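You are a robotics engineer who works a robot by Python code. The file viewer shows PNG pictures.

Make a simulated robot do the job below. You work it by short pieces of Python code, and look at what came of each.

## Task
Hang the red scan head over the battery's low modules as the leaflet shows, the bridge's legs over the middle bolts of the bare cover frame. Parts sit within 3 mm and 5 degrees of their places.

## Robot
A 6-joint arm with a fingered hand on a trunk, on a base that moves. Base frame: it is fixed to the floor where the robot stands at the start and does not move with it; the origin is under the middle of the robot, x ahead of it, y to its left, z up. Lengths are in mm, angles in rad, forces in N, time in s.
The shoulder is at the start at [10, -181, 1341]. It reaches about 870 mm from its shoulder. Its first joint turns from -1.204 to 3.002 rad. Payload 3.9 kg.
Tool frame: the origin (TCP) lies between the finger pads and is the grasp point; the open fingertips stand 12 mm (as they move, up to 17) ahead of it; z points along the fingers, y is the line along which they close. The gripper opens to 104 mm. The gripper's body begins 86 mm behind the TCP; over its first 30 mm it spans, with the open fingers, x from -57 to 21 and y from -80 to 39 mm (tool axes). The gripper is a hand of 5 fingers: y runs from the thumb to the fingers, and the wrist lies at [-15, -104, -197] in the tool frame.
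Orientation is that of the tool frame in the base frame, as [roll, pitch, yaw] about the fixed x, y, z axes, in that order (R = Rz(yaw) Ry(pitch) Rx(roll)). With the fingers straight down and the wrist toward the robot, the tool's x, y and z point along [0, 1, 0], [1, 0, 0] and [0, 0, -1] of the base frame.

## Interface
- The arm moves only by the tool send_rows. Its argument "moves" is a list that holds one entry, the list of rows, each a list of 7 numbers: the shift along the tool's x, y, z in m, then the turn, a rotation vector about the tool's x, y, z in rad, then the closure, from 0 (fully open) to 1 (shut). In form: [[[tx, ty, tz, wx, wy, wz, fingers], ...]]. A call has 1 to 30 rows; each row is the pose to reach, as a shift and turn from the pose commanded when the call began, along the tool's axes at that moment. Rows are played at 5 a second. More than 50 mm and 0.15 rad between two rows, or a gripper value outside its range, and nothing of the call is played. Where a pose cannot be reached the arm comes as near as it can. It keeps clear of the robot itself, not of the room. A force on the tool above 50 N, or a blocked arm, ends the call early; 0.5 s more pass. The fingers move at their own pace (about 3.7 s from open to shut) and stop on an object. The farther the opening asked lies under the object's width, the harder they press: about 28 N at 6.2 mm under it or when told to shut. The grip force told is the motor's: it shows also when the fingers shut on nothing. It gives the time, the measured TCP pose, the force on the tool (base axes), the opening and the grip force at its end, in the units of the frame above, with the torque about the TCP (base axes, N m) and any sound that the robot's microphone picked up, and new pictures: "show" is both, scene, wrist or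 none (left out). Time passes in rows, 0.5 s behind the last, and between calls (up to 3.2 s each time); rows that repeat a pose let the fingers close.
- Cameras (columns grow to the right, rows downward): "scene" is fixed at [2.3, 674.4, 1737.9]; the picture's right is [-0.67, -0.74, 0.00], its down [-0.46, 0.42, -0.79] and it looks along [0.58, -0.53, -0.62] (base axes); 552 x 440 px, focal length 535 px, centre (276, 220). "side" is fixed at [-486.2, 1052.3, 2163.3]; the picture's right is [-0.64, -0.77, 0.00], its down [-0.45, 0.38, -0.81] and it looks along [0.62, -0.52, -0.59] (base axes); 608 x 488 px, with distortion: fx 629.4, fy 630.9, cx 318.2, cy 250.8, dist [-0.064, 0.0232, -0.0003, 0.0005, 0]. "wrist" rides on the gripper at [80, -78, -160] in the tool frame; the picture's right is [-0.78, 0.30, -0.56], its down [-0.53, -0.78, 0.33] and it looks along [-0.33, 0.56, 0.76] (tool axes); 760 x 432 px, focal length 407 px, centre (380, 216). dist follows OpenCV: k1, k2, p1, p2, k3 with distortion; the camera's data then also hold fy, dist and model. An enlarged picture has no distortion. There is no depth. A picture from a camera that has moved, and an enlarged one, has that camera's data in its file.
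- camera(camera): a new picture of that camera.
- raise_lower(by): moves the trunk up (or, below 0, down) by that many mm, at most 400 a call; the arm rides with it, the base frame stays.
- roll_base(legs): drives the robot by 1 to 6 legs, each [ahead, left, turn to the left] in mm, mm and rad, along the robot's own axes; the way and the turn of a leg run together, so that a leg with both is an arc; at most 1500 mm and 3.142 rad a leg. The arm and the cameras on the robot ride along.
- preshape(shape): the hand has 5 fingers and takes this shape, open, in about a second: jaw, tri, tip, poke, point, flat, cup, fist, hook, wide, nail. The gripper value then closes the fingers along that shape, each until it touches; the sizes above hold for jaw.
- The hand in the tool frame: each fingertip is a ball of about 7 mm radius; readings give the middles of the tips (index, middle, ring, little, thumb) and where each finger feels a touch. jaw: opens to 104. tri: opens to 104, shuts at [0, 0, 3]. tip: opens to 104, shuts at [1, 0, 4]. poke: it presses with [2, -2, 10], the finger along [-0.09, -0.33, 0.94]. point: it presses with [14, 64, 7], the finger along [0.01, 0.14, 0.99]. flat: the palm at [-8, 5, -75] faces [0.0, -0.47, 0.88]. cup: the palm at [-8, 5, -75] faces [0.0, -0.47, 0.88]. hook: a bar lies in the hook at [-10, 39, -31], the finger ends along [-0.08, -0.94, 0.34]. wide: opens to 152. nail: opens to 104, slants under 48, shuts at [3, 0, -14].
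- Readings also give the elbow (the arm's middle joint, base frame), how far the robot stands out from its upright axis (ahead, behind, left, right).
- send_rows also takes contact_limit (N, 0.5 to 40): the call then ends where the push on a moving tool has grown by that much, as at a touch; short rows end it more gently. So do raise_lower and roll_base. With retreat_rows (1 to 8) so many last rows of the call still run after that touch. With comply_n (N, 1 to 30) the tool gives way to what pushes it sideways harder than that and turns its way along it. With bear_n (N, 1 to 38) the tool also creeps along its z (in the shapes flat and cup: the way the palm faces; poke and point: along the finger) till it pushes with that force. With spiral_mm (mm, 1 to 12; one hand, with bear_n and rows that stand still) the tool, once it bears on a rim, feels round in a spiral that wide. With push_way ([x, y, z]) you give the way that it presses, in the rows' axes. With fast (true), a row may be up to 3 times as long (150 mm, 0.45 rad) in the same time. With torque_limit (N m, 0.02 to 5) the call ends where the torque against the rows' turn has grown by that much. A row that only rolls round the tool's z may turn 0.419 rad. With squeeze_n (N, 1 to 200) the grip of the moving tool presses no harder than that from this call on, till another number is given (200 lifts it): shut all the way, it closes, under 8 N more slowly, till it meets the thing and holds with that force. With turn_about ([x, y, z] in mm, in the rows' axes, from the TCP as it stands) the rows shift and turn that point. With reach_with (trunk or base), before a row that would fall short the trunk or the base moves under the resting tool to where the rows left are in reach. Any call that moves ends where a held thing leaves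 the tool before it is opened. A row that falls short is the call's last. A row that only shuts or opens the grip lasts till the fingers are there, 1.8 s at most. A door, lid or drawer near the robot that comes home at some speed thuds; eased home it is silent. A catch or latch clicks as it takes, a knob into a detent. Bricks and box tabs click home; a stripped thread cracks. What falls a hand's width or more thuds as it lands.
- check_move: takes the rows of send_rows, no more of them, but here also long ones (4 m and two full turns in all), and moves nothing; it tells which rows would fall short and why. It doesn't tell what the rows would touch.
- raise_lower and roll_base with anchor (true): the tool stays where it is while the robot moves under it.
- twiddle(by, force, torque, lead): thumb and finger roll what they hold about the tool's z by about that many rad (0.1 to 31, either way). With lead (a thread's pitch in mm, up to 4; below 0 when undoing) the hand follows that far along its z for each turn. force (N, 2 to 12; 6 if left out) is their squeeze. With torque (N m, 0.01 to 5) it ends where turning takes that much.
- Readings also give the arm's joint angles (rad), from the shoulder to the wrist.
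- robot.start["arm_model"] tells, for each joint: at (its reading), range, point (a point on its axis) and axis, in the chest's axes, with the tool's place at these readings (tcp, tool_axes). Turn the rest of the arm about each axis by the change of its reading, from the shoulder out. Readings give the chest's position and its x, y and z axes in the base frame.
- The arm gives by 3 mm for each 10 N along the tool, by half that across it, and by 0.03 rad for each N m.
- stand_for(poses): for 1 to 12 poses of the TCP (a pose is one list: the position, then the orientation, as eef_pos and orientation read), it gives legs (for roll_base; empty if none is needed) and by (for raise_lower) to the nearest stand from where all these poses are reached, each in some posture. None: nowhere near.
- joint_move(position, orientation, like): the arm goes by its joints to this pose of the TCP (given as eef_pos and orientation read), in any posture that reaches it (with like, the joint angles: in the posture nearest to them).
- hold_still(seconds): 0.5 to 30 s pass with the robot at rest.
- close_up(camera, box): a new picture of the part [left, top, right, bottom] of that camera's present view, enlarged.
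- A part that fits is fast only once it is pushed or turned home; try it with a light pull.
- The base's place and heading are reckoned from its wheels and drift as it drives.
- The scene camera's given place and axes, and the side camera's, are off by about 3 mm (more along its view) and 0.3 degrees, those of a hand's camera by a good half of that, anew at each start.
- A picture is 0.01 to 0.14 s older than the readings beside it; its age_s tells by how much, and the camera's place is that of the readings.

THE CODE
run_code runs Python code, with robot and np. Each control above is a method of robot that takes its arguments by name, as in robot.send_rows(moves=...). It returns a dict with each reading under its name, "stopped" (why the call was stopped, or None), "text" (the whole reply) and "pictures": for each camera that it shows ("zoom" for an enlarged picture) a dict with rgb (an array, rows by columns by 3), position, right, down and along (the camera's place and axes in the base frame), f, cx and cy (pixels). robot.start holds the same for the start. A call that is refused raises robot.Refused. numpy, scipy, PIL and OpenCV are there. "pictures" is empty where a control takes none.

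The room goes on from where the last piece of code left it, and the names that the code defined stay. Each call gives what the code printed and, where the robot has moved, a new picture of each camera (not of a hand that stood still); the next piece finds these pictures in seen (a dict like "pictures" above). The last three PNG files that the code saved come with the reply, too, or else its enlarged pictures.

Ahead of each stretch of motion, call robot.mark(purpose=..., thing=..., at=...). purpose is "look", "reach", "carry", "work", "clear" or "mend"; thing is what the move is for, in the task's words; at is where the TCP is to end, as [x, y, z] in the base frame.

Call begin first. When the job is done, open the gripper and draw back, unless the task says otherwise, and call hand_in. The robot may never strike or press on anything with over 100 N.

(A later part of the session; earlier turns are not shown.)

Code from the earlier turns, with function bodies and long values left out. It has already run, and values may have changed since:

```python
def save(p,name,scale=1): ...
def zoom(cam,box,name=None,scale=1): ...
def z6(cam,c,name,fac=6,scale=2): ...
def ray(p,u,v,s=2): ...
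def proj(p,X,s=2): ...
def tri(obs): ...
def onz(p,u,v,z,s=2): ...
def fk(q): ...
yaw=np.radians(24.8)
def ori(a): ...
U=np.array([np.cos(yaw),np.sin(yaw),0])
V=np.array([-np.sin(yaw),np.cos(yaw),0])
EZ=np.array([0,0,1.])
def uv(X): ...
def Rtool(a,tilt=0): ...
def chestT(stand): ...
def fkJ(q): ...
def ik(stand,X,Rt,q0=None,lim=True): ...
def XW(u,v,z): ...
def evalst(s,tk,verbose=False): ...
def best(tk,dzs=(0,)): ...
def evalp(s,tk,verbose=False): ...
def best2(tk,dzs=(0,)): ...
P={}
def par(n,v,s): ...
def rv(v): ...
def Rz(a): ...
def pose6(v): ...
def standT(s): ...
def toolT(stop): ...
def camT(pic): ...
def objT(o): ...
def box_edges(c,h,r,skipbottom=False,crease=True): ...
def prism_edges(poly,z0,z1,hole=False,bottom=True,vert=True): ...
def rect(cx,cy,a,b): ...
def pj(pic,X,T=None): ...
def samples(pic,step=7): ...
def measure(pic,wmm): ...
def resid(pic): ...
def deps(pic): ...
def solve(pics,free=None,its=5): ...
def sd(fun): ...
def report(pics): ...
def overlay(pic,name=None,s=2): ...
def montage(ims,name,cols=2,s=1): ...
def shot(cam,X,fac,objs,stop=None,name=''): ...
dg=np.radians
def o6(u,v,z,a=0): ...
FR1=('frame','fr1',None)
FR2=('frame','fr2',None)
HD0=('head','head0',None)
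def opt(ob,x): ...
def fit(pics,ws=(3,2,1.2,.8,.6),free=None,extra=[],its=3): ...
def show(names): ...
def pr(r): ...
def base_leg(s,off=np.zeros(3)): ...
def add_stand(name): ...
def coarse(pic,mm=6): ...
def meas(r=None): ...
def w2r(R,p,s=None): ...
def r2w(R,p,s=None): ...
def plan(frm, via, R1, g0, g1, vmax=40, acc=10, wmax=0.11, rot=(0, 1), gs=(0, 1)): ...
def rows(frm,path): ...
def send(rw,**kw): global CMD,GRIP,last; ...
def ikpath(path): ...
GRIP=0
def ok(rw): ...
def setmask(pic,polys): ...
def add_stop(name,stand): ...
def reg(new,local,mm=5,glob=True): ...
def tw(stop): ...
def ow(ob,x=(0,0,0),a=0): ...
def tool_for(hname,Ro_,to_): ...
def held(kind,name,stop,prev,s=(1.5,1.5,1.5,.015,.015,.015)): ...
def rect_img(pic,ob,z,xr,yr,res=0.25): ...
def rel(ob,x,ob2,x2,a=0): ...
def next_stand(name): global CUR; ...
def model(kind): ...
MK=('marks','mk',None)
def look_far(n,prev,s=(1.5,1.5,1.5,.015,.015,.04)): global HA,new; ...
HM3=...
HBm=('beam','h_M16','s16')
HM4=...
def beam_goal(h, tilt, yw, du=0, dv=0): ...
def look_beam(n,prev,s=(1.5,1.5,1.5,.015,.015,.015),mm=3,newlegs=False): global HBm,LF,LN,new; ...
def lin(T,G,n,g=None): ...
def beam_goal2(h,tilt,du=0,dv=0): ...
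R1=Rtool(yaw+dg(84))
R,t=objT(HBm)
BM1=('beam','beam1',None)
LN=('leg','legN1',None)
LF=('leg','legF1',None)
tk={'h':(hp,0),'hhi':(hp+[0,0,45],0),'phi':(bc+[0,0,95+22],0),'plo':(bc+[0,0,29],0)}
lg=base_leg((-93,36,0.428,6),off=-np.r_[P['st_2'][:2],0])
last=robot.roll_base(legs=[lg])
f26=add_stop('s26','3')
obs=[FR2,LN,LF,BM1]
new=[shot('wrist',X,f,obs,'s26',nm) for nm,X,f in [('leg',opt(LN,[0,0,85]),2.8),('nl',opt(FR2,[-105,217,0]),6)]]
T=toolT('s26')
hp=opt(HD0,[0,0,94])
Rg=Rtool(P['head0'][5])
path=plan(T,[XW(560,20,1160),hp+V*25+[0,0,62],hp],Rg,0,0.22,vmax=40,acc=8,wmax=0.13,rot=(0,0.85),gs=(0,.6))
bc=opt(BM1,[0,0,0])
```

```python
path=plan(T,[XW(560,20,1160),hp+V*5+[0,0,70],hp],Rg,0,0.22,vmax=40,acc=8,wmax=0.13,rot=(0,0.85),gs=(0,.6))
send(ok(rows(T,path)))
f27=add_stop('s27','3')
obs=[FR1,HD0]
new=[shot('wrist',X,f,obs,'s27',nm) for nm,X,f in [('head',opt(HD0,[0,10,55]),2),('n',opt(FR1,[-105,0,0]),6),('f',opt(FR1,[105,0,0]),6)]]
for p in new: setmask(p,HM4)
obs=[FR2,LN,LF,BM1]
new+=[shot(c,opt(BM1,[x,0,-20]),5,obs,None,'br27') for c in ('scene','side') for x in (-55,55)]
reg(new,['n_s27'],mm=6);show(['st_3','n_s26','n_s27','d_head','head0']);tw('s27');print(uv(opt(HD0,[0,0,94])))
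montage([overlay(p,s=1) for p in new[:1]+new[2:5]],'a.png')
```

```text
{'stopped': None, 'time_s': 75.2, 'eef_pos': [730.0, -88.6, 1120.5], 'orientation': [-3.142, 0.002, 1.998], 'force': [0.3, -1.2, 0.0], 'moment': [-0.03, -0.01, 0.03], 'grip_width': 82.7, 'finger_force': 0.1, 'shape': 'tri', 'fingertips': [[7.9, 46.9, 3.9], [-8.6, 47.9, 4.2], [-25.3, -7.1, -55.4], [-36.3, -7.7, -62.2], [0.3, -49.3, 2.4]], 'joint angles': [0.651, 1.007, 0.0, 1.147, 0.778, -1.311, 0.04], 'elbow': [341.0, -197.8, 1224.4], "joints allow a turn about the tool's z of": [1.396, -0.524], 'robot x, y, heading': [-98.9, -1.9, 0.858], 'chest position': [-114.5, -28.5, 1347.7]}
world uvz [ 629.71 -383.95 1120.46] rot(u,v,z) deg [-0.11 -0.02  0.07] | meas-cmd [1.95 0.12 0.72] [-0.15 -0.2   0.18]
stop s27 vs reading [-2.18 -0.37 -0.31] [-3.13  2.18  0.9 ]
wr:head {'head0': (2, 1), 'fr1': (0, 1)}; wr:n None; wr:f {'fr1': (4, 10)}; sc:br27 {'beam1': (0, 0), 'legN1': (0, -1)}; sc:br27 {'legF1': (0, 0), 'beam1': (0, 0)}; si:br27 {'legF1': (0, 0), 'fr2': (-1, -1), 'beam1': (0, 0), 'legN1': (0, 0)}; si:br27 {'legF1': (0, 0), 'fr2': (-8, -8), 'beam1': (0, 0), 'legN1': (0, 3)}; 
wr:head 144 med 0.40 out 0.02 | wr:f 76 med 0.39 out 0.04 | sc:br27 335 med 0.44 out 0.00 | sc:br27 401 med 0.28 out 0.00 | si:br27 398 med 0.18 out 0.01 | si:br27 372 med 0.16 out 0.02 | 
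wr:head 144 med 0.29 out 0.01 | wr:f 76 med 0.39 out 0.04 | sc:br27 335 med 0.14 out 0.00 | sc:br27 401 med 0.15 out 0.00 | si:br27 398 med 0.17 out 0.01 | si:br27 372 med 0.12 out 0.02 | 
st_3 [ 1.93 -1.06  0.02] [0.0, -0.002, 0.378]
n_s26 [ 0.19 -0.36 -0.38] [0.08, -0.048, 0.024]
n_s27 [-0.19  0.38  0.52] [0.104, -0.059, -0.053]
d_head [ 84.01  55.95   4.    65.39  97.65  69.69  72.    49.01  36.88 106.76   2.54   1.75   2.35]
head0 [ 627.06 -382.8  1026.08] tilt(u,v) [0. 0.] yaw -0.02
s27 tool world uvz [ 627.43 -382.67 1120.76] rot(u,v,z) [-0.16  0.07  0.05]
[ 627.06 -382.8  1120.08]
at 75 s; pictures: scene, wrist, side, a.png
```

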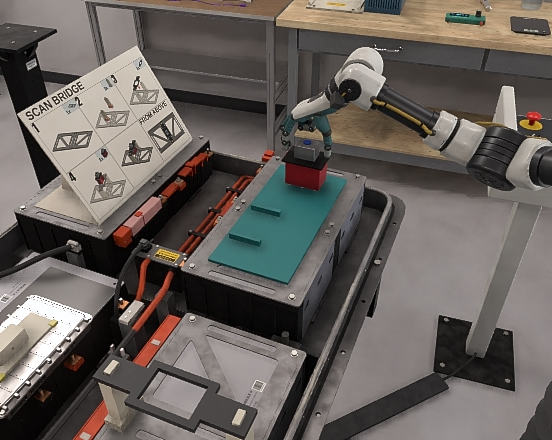

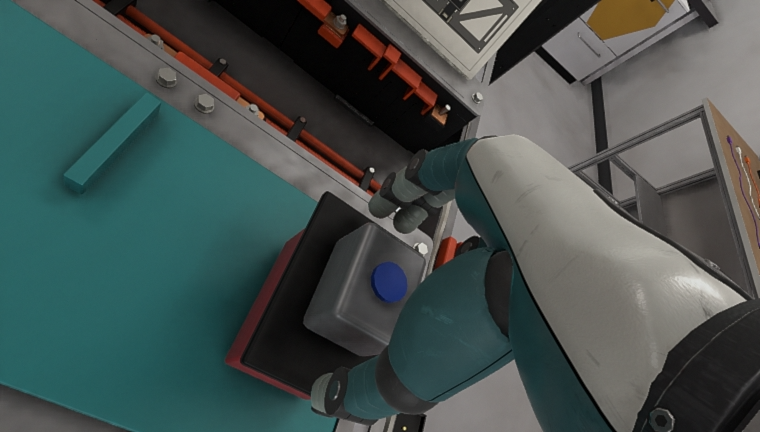

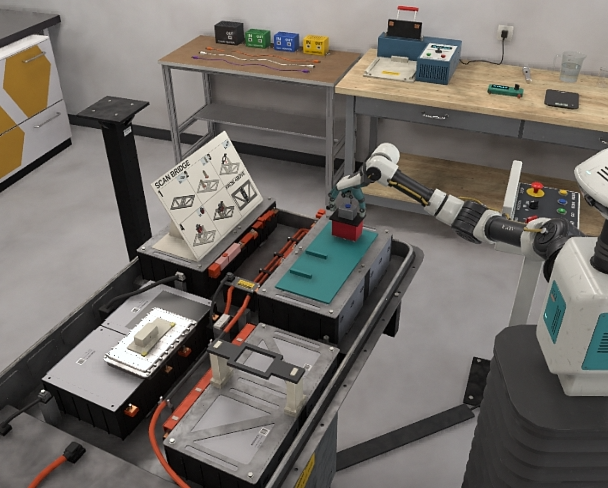

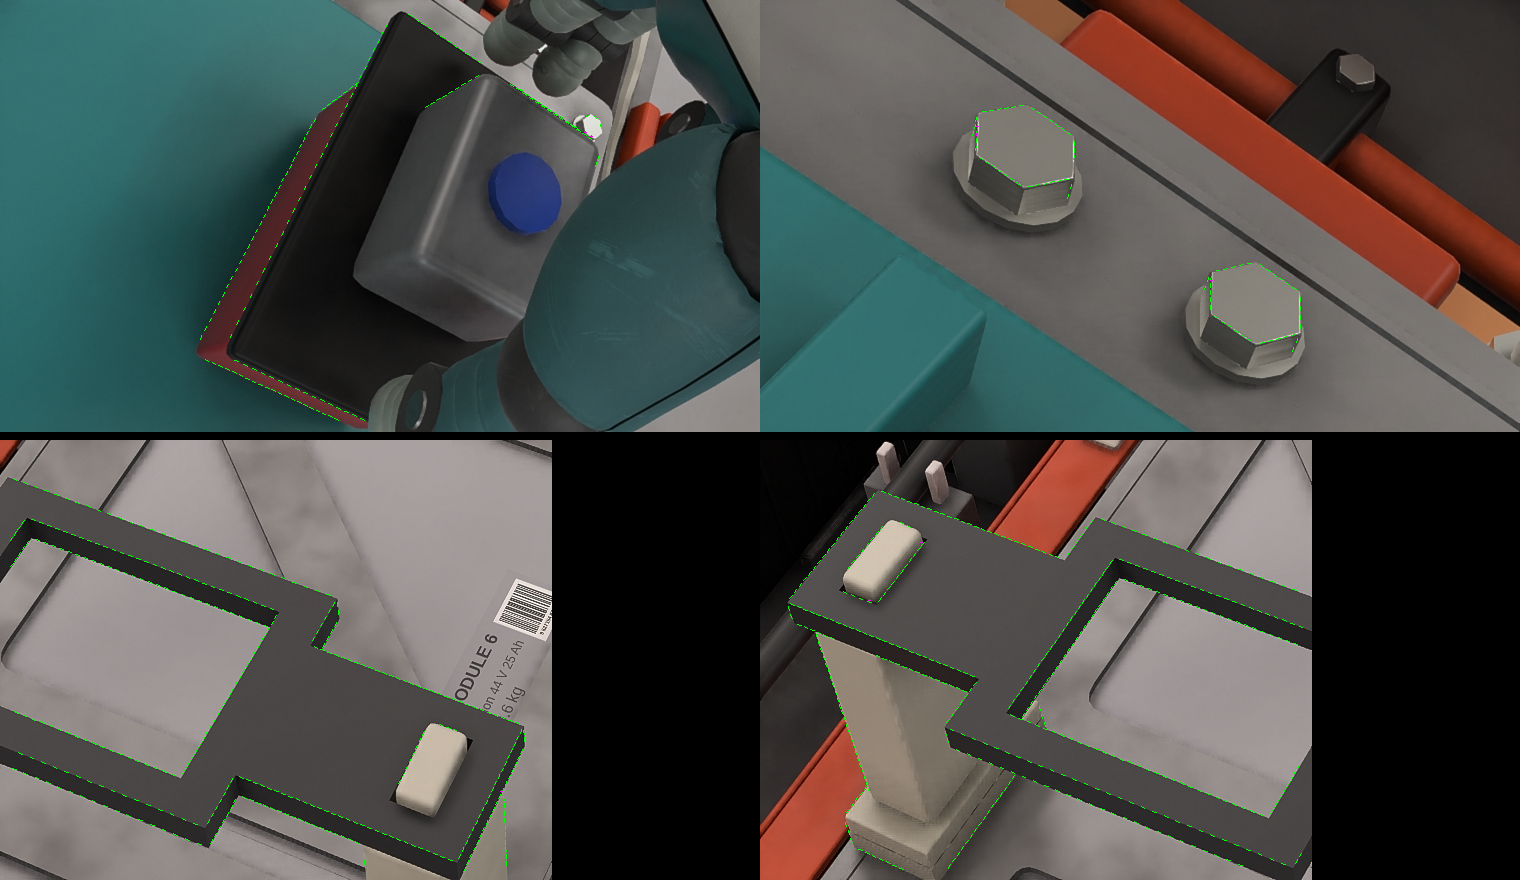

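```python
send([[0,0,0,0,0,0,0.44],[0,0,0,0,0,0,0.68],[0,0,0,0,0,0,0.68]],squeeze_n=22)
f28=add_stop('s28','3')
par('h_H28',[0,0,-94.3,0,0,0],[5,5,5,.05,.05,.05]);HH=('head','h_H28','s28')
HM6=[[(760,310),(590,185),(520,130),(470,135),(405,160),(358,215),(362,232),(410,255),(440,225),(455,250),(410,280),(392,322),(340,322),(322,350),(335,378),(410,410),(510,370),(530,432),(760,432)]]
obs=[FR1,HH]
new=[shot('wrist',X,f,obs,'s28',nm) for nm,X,f in [('head',opt(HH,[0,10,55]),2),('f',opt(FR1,[105,0,0]),6)]]
for p in new: setmask(p,HM6)
new+=[shot(c,opt(HH,[0,0,45]),6,obs,None,'head28') for c in ['scene','side']]
reg(new,['n_s28','h_H28'],mm=4);show(['n_s28','h_H28']);tw('s28');ow(HH)
montage([overlay(p,s=1) for p in new],'a.png')
```

```text
{'stopped': None, 'time_s': 77.7, 'eef_pos': [730.3, -88.5, 1120.2], 'orientation': [-3.142, 0.002, 1.998], 'force': [0.1, -0.9, 0.1], 'mean force': [0.09, -0.01, 0.06], 'moment': [0.03, 0.01, -0.01], 'grip_width': 41.6, 'finger_force': 22.3, 'shape': 'tri', 'fingertips': [[8.8, 29.8, 4.1], [-8.4, 29.0, 3.4], [-23.8, -7.5, -62.4], [-35.9, -7.3, -68.4], [-0.3, -30.0, 3.1]], 'touch': [[8.7, 25.0, 4.3], [-8.5, 25.4, 3.9], None, None, [-0.7, -25.1, 2.4]], 'joint angles': [0.651, 1.007, 0.0, 1.147, 0.778, -1.311, 0.042], 'elbow': [341.0, -197.8, 1224.4], "joints allow a turn about the tool's z of": [1.396, -0.524], 'robot x, y, heading': [-98.9, -1.9, 0.858], 'chest position': [-114.1, -28.4, 1347.7]}
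world uvz [ 629.9  -383.69 1120.24] rot(u,v,z) deg [-0.11 -0.03  0.05] | meas-cmd [2.27 0.08 0.42] [-0.15 -0.2   0.18]
stop s28 vs reading [-2.17 -0.37 -0.27] [-2.69  2.59  0.31]
wr:head {'h_H28': (-1, 1), 'fr1': (-5, -7)}; wr:f {'fr1': (2, 8)}; sc:head28 {'h_H28': (0, 0), 'fr1': (0, 0)}; si:head28 {'h_H28': (0, 0), 'fr1': (0, 0)}; 
wr:head 128 med 0.30 out 0.02 | wr:f 76 med 0.38 out 0.04 | sc:head28 167 med 0.24 out 0.02 | si:head28 120 med 0.39 out 0.02 | 
wr:head 128 med 0.27 out 0.02 | wr:f 76 med 0.38 out 0.04 | sc:head28 167 med 0.23 out 0.02 | si:head28 120 med 0.37 out 0.02 | 
n_s28 [-0.16  0.3   0.54] [0.08, -0.028, -0.046]
h_H28 [ -0.22   0.33 -94.52] [ 0.14 -0.11 -0.45]
s28 tool world uvz [ 627.7  -382.62 1120.59] rot(u,v,z) [-0.13  0.11  0.02]
h_H28 world [ 627.3  -382.51 1026.07] rot(u,v,z) [ 0.    0.01 -0.43]
at 78 s; pictures: scene, wrist, side, a.png
```

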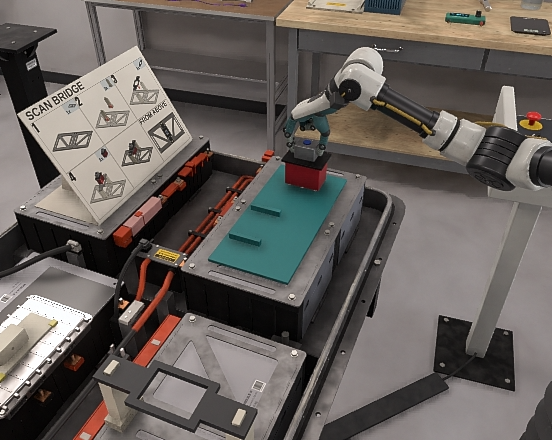

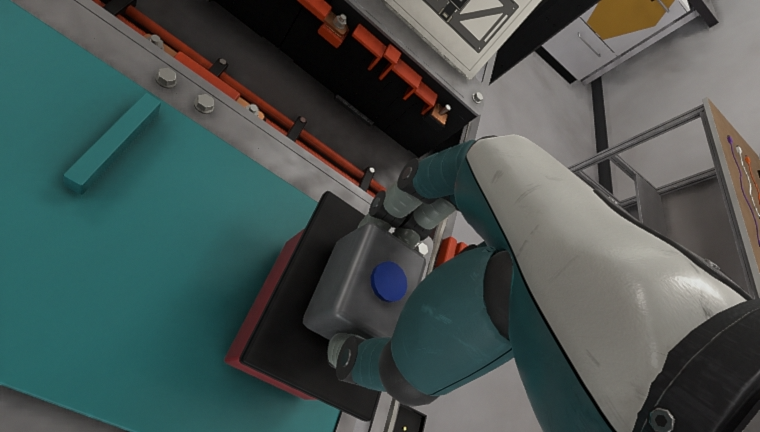

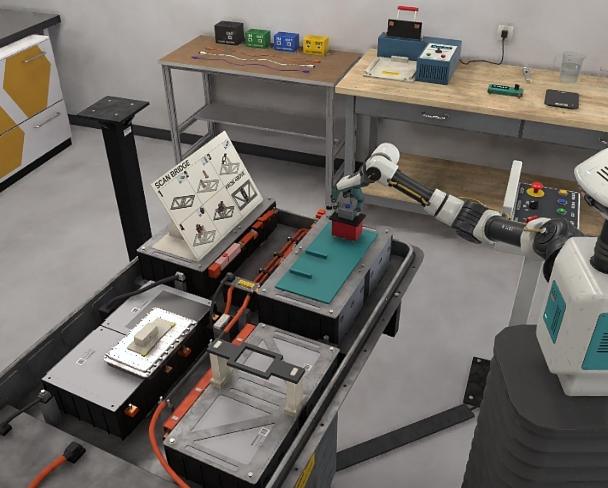

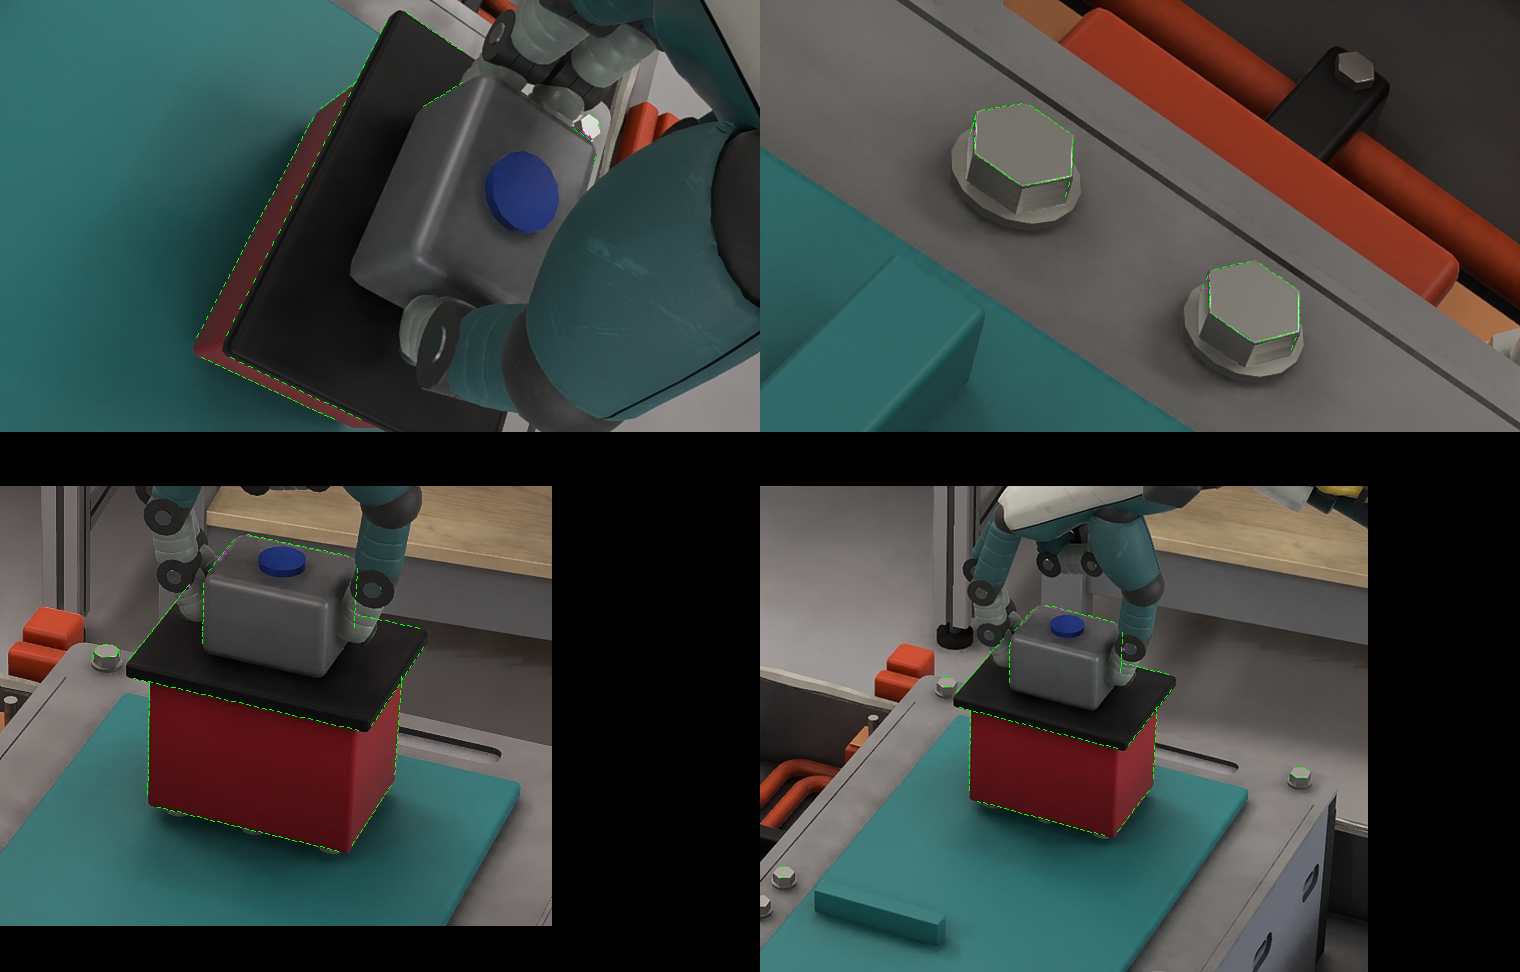

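```python
T=toolT('s28')
Rg,pg=tool_for('h_H28',Rz(P['beam1'][5]),opt(BM1,[0,0,12]))
robot.mark(purpose='carry',thing="the red scan head",at=(w2r(Rg,pg)[1]-[0,0,77.5]).round(1).tolist())
path=plan(T,[T[1]+[0,0,62],(T[1]+pg)/2*[1,1,0]+[0,0,1192],pg+[0,0,26],pg],Rg,GRIP,GRIP,vmax=36,acc=6)
print(np.array([uv(p) for _,p,_ in path]).round().tolist())
ikpath([(*w2r(R,p),g) for R,p,g in path])
ok(rows(T,path+[(Rg,pg-[0,0,82],GRIP)]))
send(rows(T,path))
def look_head(n,prev,s=(1.5,1.5,1.5,.015,.015,.015),mm=3,newbr=False):
    global HH,new,BMn,LNn,LFn
    st='s%d'%n;add_stop(st,'3');HH=held('head','h_H%d'%n,st,prev,s);loc=['n_'+st,HH[1]];BMn,LNn,LFn=BM1,LN,LF
    if newbr:
        par('beam%d'%n,P['beam1'],[2,2,1,.01,.01,.02]);BMn=('beam','beam%d'%n,None)
        par('legN%d'%n,P[LN[1]],[.3,.3,.2,.01,.01,.02]);LNn=('leg','legN%d'%n,None)
        par('legF%d'%n,P[LF[1]],[.3,.3,.2,.01,.01,.02]);LFn=('leg','legF%d'%n,None);loc+=[BMn[1],LNn[1],LFn[1]]
    obs=[FR2,MK,LNn,LFn,BMn,HH]
    new=[shot('wrist',X,f,obs,st,nm) for nm,X,f in [('head',opt(HH,[0,15,45]),2),('far',opt(LF,[-10,0,90]),3),('fl',opt(FR2,[118,190,0]),4)]]
    for p in new: setmask(p,HM6)
    obs=[LNn,LFn,BMn,HH]
    new+=[shot(c,opt(HH,[0,0,35]),f,obs,None,'head%d'%n) for c,f in [('scene',3.6),('side',5.5)]]
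    reg(new,loc,mm=mm);show(['n_'+st,prev,HH[1]]);tw(st)
    rel(HH,[0,0,4],BMn,[0,0,0])
    if newbr: rel(BMn,[0,0,0],BM1,[0,0,0])
    montage([overlay(p,s=1) for p in new[:2]+new[-2:]],'a.png')
look_head(29,'h_H28',mm=5)
```

```text
[[628.0, -383.0, 1124.0], [628.0, -381.0, 1132.0], [627.0, -375.0, 1145.0], [627.0, -360.0, 1159.0], [625.0, -336.0, 1171.0], [624.0, -305.0, 1179.0], [622.0, -270.0, 1184.0], [620.0, -235.0, 1187.0], [618.0, -199.0, 1188.0], [616.0, -164.0, 1189.0], [614.0, -128.0, 1190.0], [613.0, -93.0, 1191.0], [611.0, -57.0, 1193.0], [609.0, -22.0, 1194.0], [607.0, 14.0, 1195.0], [605.0, 50.0, 1196.0], [603.0, 85.0, 1197.0], [602.0, 121.0, 1199.0], [600.0, 156.0, 1199.0], [598.0, 188.0, 1198.0], [597.0, 215.0, 1196.0], [596.0, 235.0, 1192.0], [595.0, 248.0, 1187.0], [595.0, 254.0, 1180.0], [595.0, 255.0, 1178.0]]
rows 25 limit margins [0.71 0.69 0.65 0.6  0.53 0.45 0.38 0.34 0.3  0.26 0.24 0.22 0.21 0.22 0.24 0.26 0.29 0.28 0.21 0.16 0.13 0.11 0.1  0.09 0.09] min sv 41
{'stopped': None, 'time_s': 84.0, 'eef_pos': [434.8, 476.6, 1179.6], 'orientation': [3.139, 0.002, 2.013], 'force': [-0.7, 0.0, -3.6], 'moment': [-0.03, -0.01, -0.03], 'grip_width': 40.8, 'finger_force': 21.8, 'shape': 'tri', 'fingertips': [[8.8, 29.8, 4.1], [-8.1, 28.8, 4.4], [-25.2, -3.4, -66.1], [-36.6, -5.0, -70.7], [1.1, -30.0, 3.0]], 'touch': [[8.2, 24.8, 4.9], [-8.6, 24.4, 3.5], None, None, [0.0, -25.2, 3.4]], 'joint angles': [1.248, -0.309, 0.0, 0.675, -0.497, -1.412, 0.63], 'elbow': [168.5, 187.5, 1277.7], "joints allow a turn about the tool's z of": [0.349, -1.222], 'robot x, y, heading': [-98.9, -1.9, 0.858], 'chest position': [-117.0, -25.5, 1348.1]}
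world uvz [ 594.52  253.19 1179.71] rot(u,v,z) deg [-0.11 -0.15  0.91] | meas-cmd [-1.73 -0.4   0.95] [-0.14 -0.32  0.11]
stop s29 vs reading [-0.26  2.07 -0.5 ] [0.98 2.21 1.58]
wr:head {'legF1': (-1, -3), 'mk': (0, -3), 'beam1': (-1, -4), 'h_H29': (0, -1)}; wr:far {'legF1': (-1, -5), 'mk': (-1, -5), 'beam1': (-1, -6), 'h_H29': (0, -1)}; wr:fl {'mk': (-1, -6), 'fr2': (-4, -8)}; sc:head29 {'legF1': (0, 0), 'legN1': (5, -10), 'beam1': (0, 0), 'h_H29': (2, 1)}; si:head29 {'legF1': (0, 0), 'legN1': (0, 1), 'beam1': (0, 0), 'h_H29': (2, 1)}; 
wr:head 363 med 0.24 out 0.00 | wr:far 294 med 0.25 out 0.01 | wr:fl 61 med 0.49 out 0.00 | sc:head29 431 med 0.25 out 0.01 | si:head29 447 med 0.31 out 0.02 | 
wr:head 363 med 0.23 out 0.00 | wr:far 294 med 0.21 out 0.01 | wr:fl 61 med 0.34 out 0.00 | sc:head29 431 med 0.23 out 0.01 | si:head29 447 med 0.29 out 0.02 | 
n_s29 [-0.22 -0.75 -0.46] [-0.082, 0.029, -0.082]
h_H28 [ -0.21   0.3  -94.56] [ 0.15 -0.08 -0.47]
h_H29 [  0.45   0.52 -94.73] [ 0.15 -0.66 -0.74]
s29 tool world uvz [ 594.34  254.42 1178.7 ] rot(u,v,z) [-0.07  0.    0.93]
h_H29 [0, 0, 4] vs beam1 [0, 0, 0] [ 0.51  0.01 16.86  0.07 -0.6  -0.31] +- [0.07 0.07 0.15 0.06 0.05 0.05]
at 84 s; pictures: scene, wrist, side, a.png
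```

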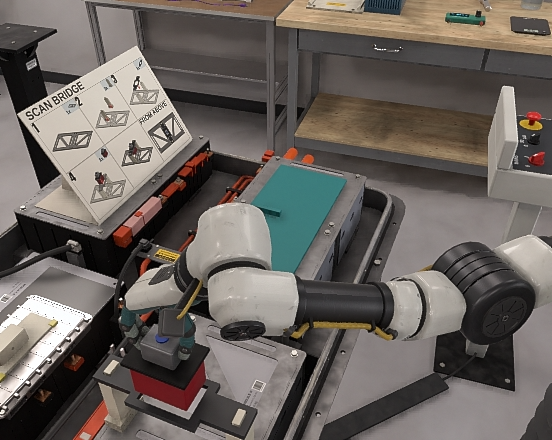

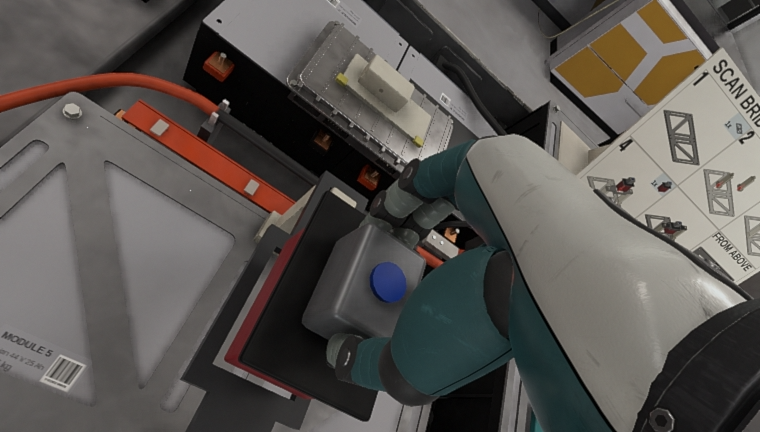

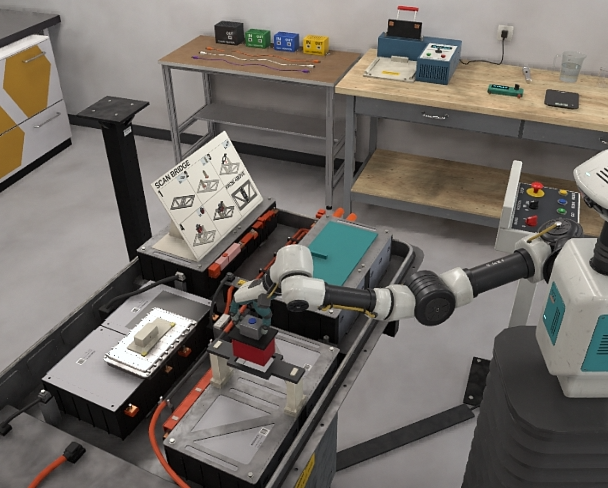

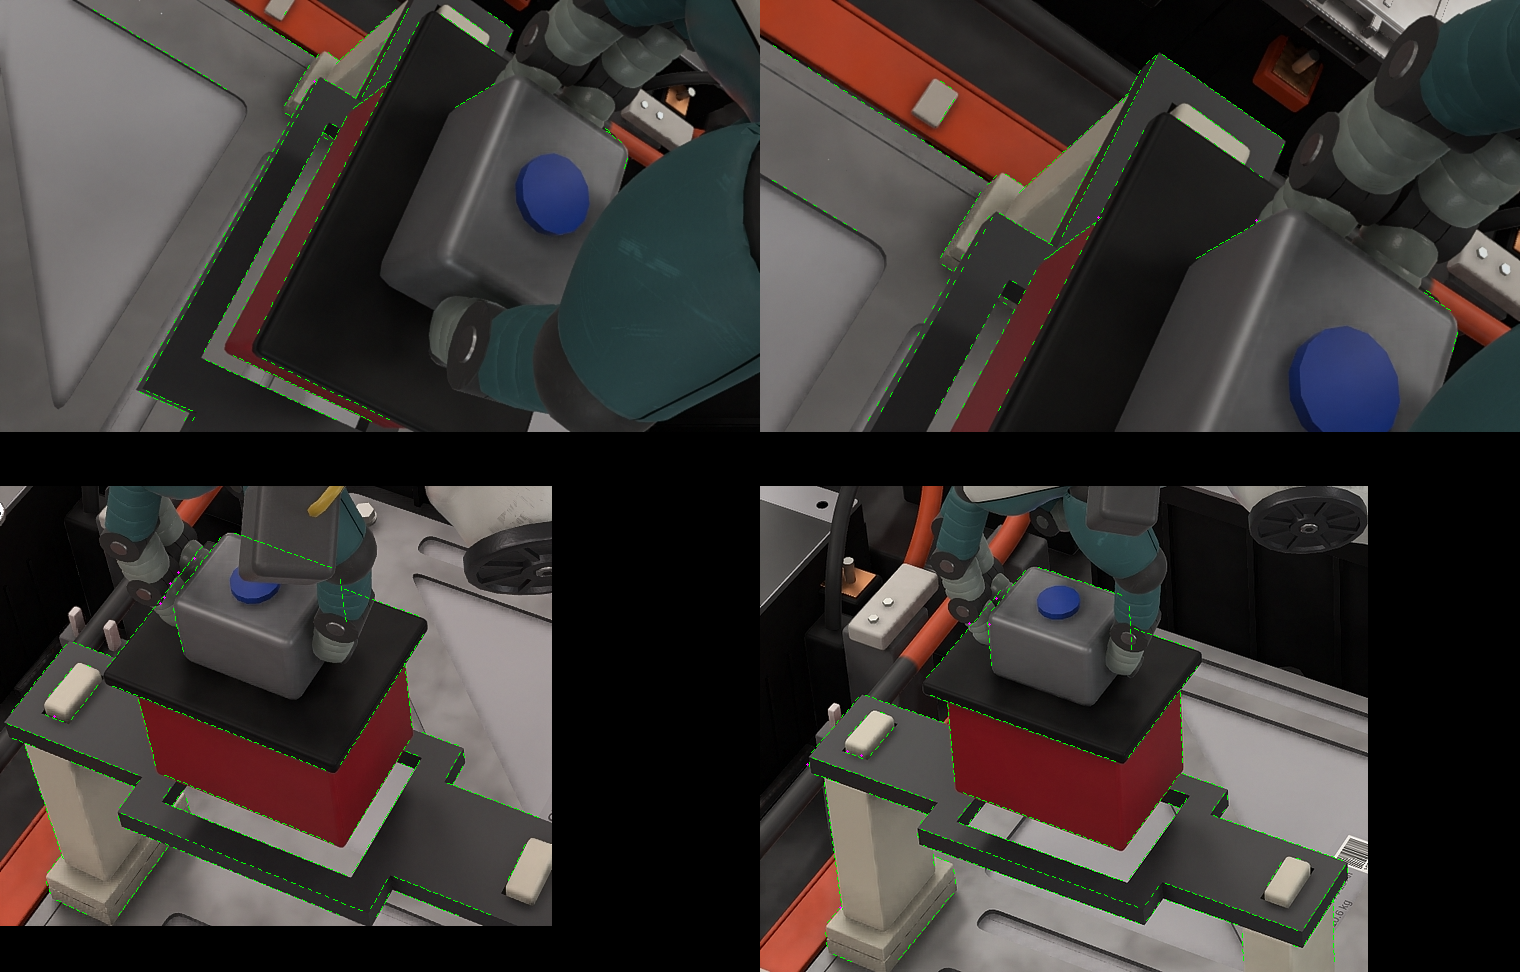

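```python
T=toolT('s29')
Rg,pg=tool_for('h_H29',Rz(P['beam1'][5]),opt(BM1,[0,0,-2]))
path=lin(T,(Rg,pg+[0,0,5]),3)+[(Rg,pg+[0,0,2],GRIP),(Rg,pg,GRIP)]
send(ok(rows(T,path)));look_head(30,'h_H29',(.8,.8,.5,.01,.01,.015))
```

```text
{'stopped': None, 'time_s': 85.4, 'eef_pos': [434.7, 478.4, 1164.2], 'orientation': [-3.126, -0.002, 2.019], 'force': [-1.0, -0.9, -3.5], 'moment': [0.01, 0.03, 0.03], 'grip_width': 40.8, 'finger_force': 21.9, 'shape': 'tri', 'fingertips': [[8.4, 28.9, 4.2], [-8.1, 28.8, 4.4], [-25.2, -3.4, -66.1], [-36.6, -5.0, -70.7], [-0.2, -29.5, 2.5]], 'touch': [[8.2, 24.8, 4.2], [-6.8, 25.6, 4.3], None, None, [-1.1, -24.8, 3.1]], 'joint angles': [1.241, -0.305, 0.0, 0.648, -0.485, -1.389, 0.637], 'elbow': [170.6, 183.3, 1272.0], "joints allow a turn about the tool's z of": [0.349, -1.222], 'robot x, y, heading': [-98.9, -2.0, 0.858], 'chest position': [-117.0, -25.5, 1348.1]}
world uvz [ 594.89  254.7  1164.26] rot(u,v,z) deg [0.1  0.89 1.26] | meas-cmd [-1.55  1.11  0.41] [0.16 0.07 0.15]
stop s30 vs reading [-1.13  1.66 -0.92] [ 1.01 -0.73  0.06]
wr:head {'legF1': (-3, -1), 'mk': (-7, -4), 'h_H30': (0, 0), 'beam1': (-4, -2)}; wr:far {'legF1': (-4, -2), 'mk': (-5, -3), 'h_H30': (1, 0), 'beam1': (-5, -3)}; wr:fl {'mk': (-5, -3), 'fr2': (-7, -4)}; sc:head30 {'legF1': (0, 0), 'legN1': (0, -1), 'h_H30': (2, -4), 'beam1': (0, 0)}; si:head30 {'legF1': (0, 0), 'legN1': (0, 0), 'h_H30': (2, -3), 'beam1': (0, 0)}; 
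wr:head 276 med 0.26 out 0.01 | wr:far 260 med 0.27 out 0.02 | wr:fl 57 med 0.43 out 0.00 | sc:head30 394 med 0.25 out 0.02 | si:head30 418 med 0.20 out 0.01 | 
wr:head 276 med 0.25 out 0.01 | wr:far 260 med 0.24 out 0.02 | wr:fl 57 med 0.35 out 0.00 | sc:head30 394 med 0.25 out 0.02 | si:head30 418 med 0.20 out 0.01 | 
n_s30 [ 0.33 -0.76  0.46] [-0.091, 0.02, -0.044]
h_H29 [  0.46   0.5  -94.74] [ 0.15 -0.65 -0.75]
h_H30 [  0.29   0.37 -94.57] [ 0.17 -0.55 -0.74]
s30 tool world uvz [ 594.57  255.62 1163.84] rot(u,v,z) [0.06 0.89 1.22]
h_H30 [0, 0, 4] vs beam1 [0, 0, 0] [-0.83  1.3   2.2   0.22  0.39 -0.03] +- [0.07 0.07 0.14 0.06 0.06 0.05]
at 85 s; pictures: scene, wrist, side, a.png
```

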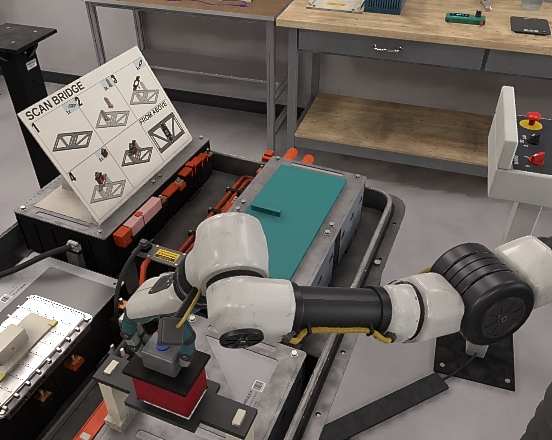

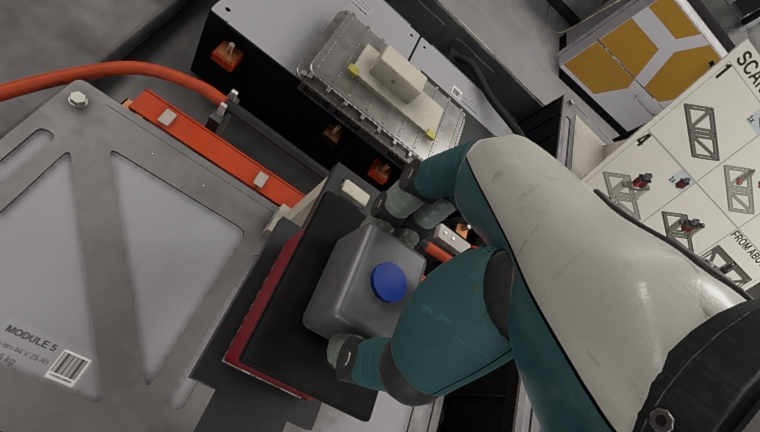

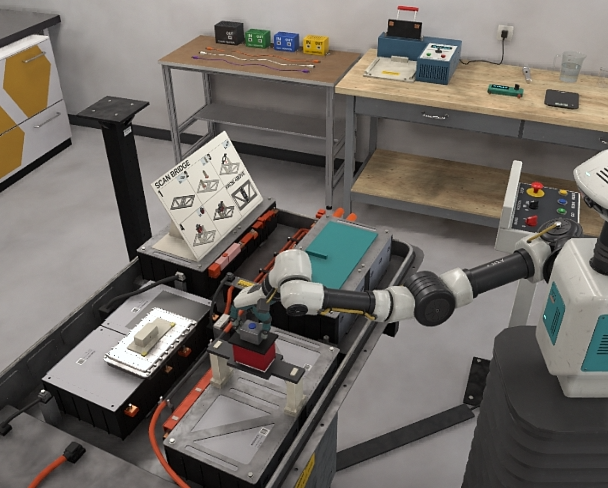

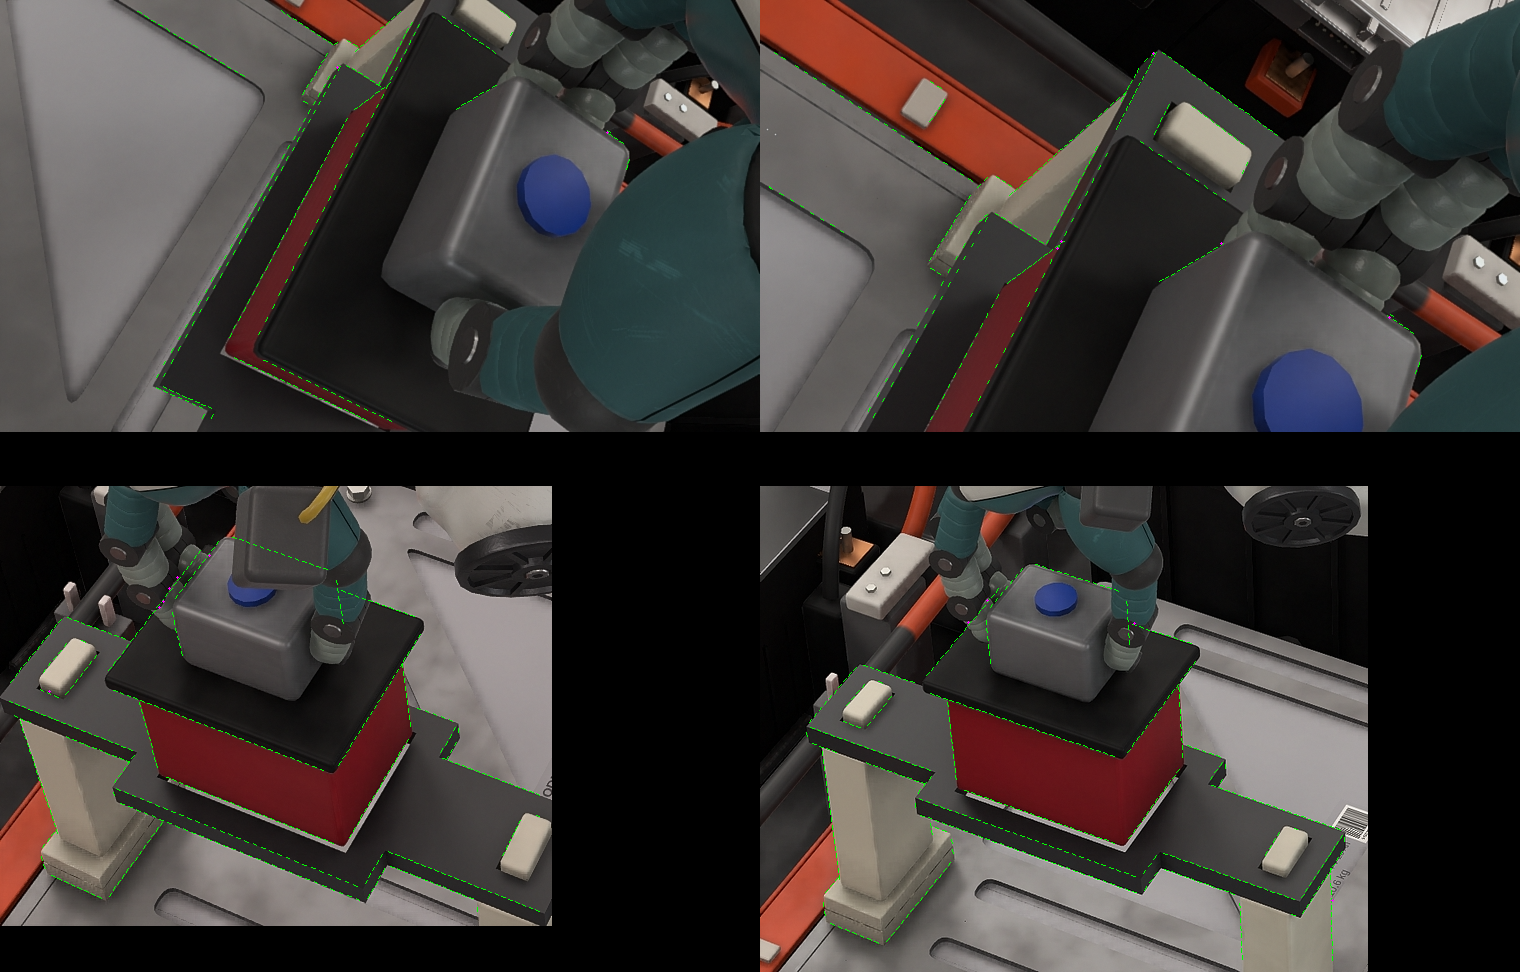

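```python
T=toolT('s30')
d=opt(BM1,[0,0,0.9])-opt(HH,[0,0,4])
send(ok(rows(T,lin(T,(T[0],T[1]+d),2))));look_head(31,'h_H30',(.8,.8,.5,.01,.01,.015))
```

```text
{'stopped': None, 'time_s': 86.3, 'eef_pos': [436.5, 476.7, 1162.6], 'orientation': [-3.131, -0.001, 2.018], 'force': [-0.4, -0.4, -2.6], 'moment': [-0.03, 0.0, 0.03], 'grip_width': 40.8, 'finger_force': 22.1, 'shape': 'tri', 'fingertips': [[8.4, 28.9, 4.2], [-8.1, 28.8, 4.4], [-25.2, -3.4, -66.1], [-36.6, -5.0, -70.7], [-0.2, -29.5, 2.5]], 'touch': [[8.7, 25.2, 4.1], [-8.3, 25.2, 3.4], None, None, [0.2, -24.7, 3.2]], 'joint angles': [1.234, -0.304, 0.0, 0.656, -0.485, -1.389, 0.634], 'elbow': [170.2, 181.1, 1274.2], "joints allow a turn about the tool's z of": [0.349, -1.047], 'robot x, y, heading': [-98.9, -1.9, 0.858], 'chest position': [-117.0, -25.5, 1348.1]}
world uvz [ 595.86  252.18 1162.7 ] rot(u,v,z) deg [0.05 0.61 1.2 ] | meas-cmd [-1.45  0.12  0.11] [ 0.11 -0.21  0.09]
stop s31 vs reading [ 0.8   2.38 -0.29] [-0.54  1.09  1.74]
wr:head {'legF1': (3, -5), 'mk': (0, -7), 'h_H31': (0, 0), 'beam1': (5, -9)}; wr:far {'legF1': (4, -7), 'mk': (4, -8), 'h_H31': (0, 0), 'beam1': (4, -8)}; wr:fl {'mk': (7, -9), 'fr2': (10, -9)}; sc:head31 {'legF1': (0, 0), 'legN1': (1, 0), 'h_H31': (6, 2), 'beam1': (0, 0)}; si:head31 {'legF1': (0, 0), 'legN1': (0, 1), 'h_H31': (5, 2), 'beam1': (0, 0)}; 
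wr:head 320 med 0.19 out 0.01 | wr:far 295 med 0.18 out 0.02 | wr:fl 59 med 0.37 out 0.00 | sc:head31 430 med 0.20 out 0.01 | si:head31 433 med 0.23 out 0.01 | 
wr:head 320 med 0.19 out 0.01 | wr:far 295 med 0.18 out 0.02 | wr:fl 59 med 0.33 out 0.00 | sc:head31 430 med 0.19 out 0.01 | si:head31 433 med 0.22 out 0.01 | 
n_s31 [-1.69 -0.78 -0.02] [-0.054, 0.15, -0.083]
h_H30 [  0.26   0.35 -94.55] [ 0.17 -0.54 -0.76]
h_H31 [  0.31   0.16 -94.68] [ 0.08 -0.52 -0.8 ]
s31 tool world uvz [ 595.21  254.03 1162.39] rot(u,v,z) [0.06 0.83 1.24]
h_H31 [0, 0, 4] vs beam1 [0, 0, 0] [-0.08 -0.51  0.63  0.13  0.36 -0.05] +- [0.07 0.06 0.13 0.05 0.05 0.05]
at 86 s; pictures: scene, wrist, side, a.png
```

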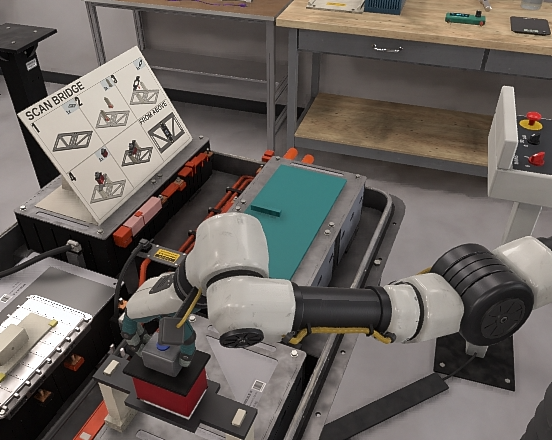

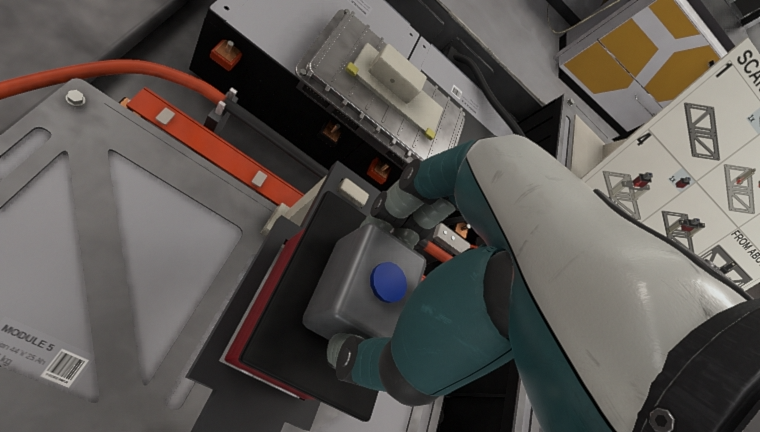

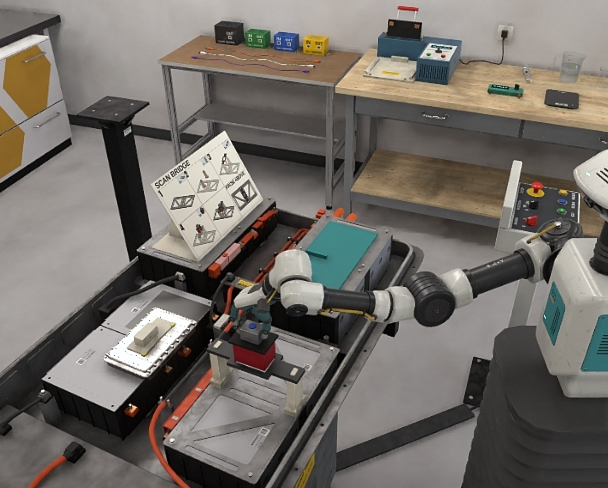

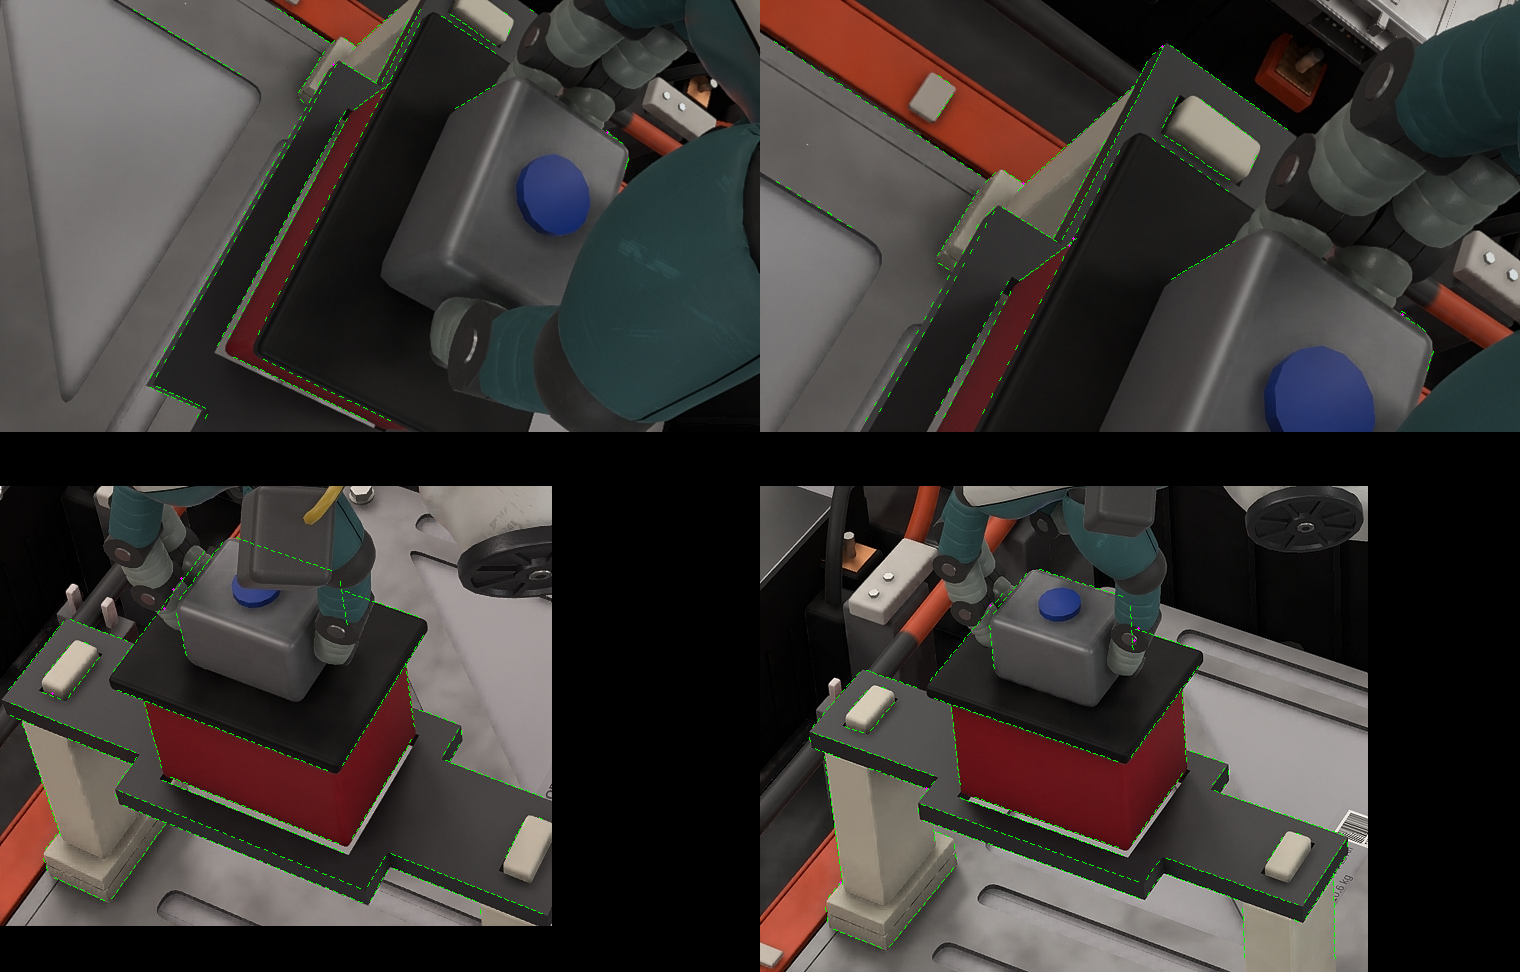

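```python
T=toolT('s31')
zs=[0.3,1.0,2.0,3.5,6,10,15,20,25,30,35,40,45,50,54,57.5,60,61.3,62.2,63,63.7,64.4]
path=[(T[0],T[1]+V*(0.35+0.1*z/62)+U*(0.05-0.35*z/62)-EZ*z,GRIP) for z in zs]
send(ok(rows(T,path)),contact_limit=5);look_head(32,'h_H31',(1.5,1.5,1,.02,.02,.03),newbr=True)
rel(HH,[0,0,P['d_head'][3]],BMn,[0,0,0])
```

```text
{'stopped': None, 'time_s': 90.8, 'eef_pos': [436.4, 476.8, 1100.7], 'orientation': [-3.132, -0.002, 2.015], 'force': [0.3, 1.9, 0.4], 'moment': [0.05, -0.06, 0.04], 'grip_width': 41.1, 'finger_force': 22.1, 'shape': 'tri', 'fingertips': [[9.0, 28.5, 4.5], [-8.9, 29.4, 4.0], [-25.2, -3.4, -66.1], [-36.6, -5.0, -70.7], [-0.2, -29.5, 2.5]], 'touch': [[8.7, 25.1, 4.0], [-9.1, 24.7, 4.2], None, None, [-0.1, -24.4, 3.2]], 'joint angles': [1.141, -0.298, 0.0, 0.627, -0.515, -1.272, 0.674], 'elbow': [165.5, 177.1, 1242.7], "joints allow a turn about the tool's z of": [0.175, -1.047], 'robot x, y, heading': [-99.0, -1.9, 0.858], 'chest position': [-117.9, -24.1, 1347.1]}
world uvz [ 595.32  252.33 1100.79] rot(u,v,z) deg [0.11 0.55 1.06] | meas-cmd [-1.21 -0.06  2.61] [ 0.17 -0.27 -0.08]
stop s32 vs reading [-0.21  1.7   0.11] [-1.39  0.41  5.07]
wr:head {'mk': (-8, -7), 'beam32': (5, -2), 'legF32': (5, -5), 'h_H32': (6, 3)}; wr:far {'mk': (2, -1), 'beam32': (5, -1), 'legF32': (3, 0), 'h_H32': (1, -1)}; wr:fl {'mk': (5, 1), 'fr2': (5, 1)}; sc:head32 {'beam32': (0, 0), 'legF32': (0, 0), 'legN32': (0, -1), 'h_H32': (0, 2)}; si:head32 {'beam32': (0, 0), 'legF32': (0, 0), 'legN32': (0, 0), 'h_H32': (0, 2)}; 
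wr:head 148 med 0.21 out 0.04 | wr:far 221 med 0.19 out 0.05 | wr:fl 54 med 0.45 out 0.00 | sc:head32 316 med 0.15 out 0.03 | si:head32 381 med 0.19 out 0.03 | 
wr:head 148 med 0.21 out 0.01 | wr:far 221 med 0.19 out 0.05 | wr:fl 54 med 0.42 out 0.00 | sc:head32 316 med 0.14 out 0.03 | si:head32 381 med 0.18 out 0.03 | 
n_s32 [-0.7   0.29 -0.33] [0.063, 0.011, -0.055]
h_H31 [  0.28   0.18 -94.65] [ 0.08 -0.52 -0.8 ]
h_H32 [  1.21  -0.74 -95.47] [ 0.01 -0.57 -0.35]
s32 tool world uvz [ 595.22  254.61 1100.54] rot(u,v,z) [0.11 0.59 1.29]
h_H32 [0, 0, 4] vs beam32 [0, 0, 0] [  0.98  -0.66 -61.95   0.09   0.07   0.44] +- [0.11 0.13 0.17 0.11 0.08 0.08]
beam32 [0, 0, 0] vs beam1 [0, 0, 0] [ 0.26 -0.07 -0.07  0.02 -0.    0.01] +- [0.06 0.08 0.13 0.07 0.03 0.02]
h_H32 [0, 0, np.float64(65.23811055686076)] vs beam32 [0, 0, 0] [ 1.   -0.79 -0.71  0.09  0.07  0.44] +- [0.08 0.09 0.17 0.11 0.08 0.08]
at 91 s; pictures: scene, wrist, side, a.png
```

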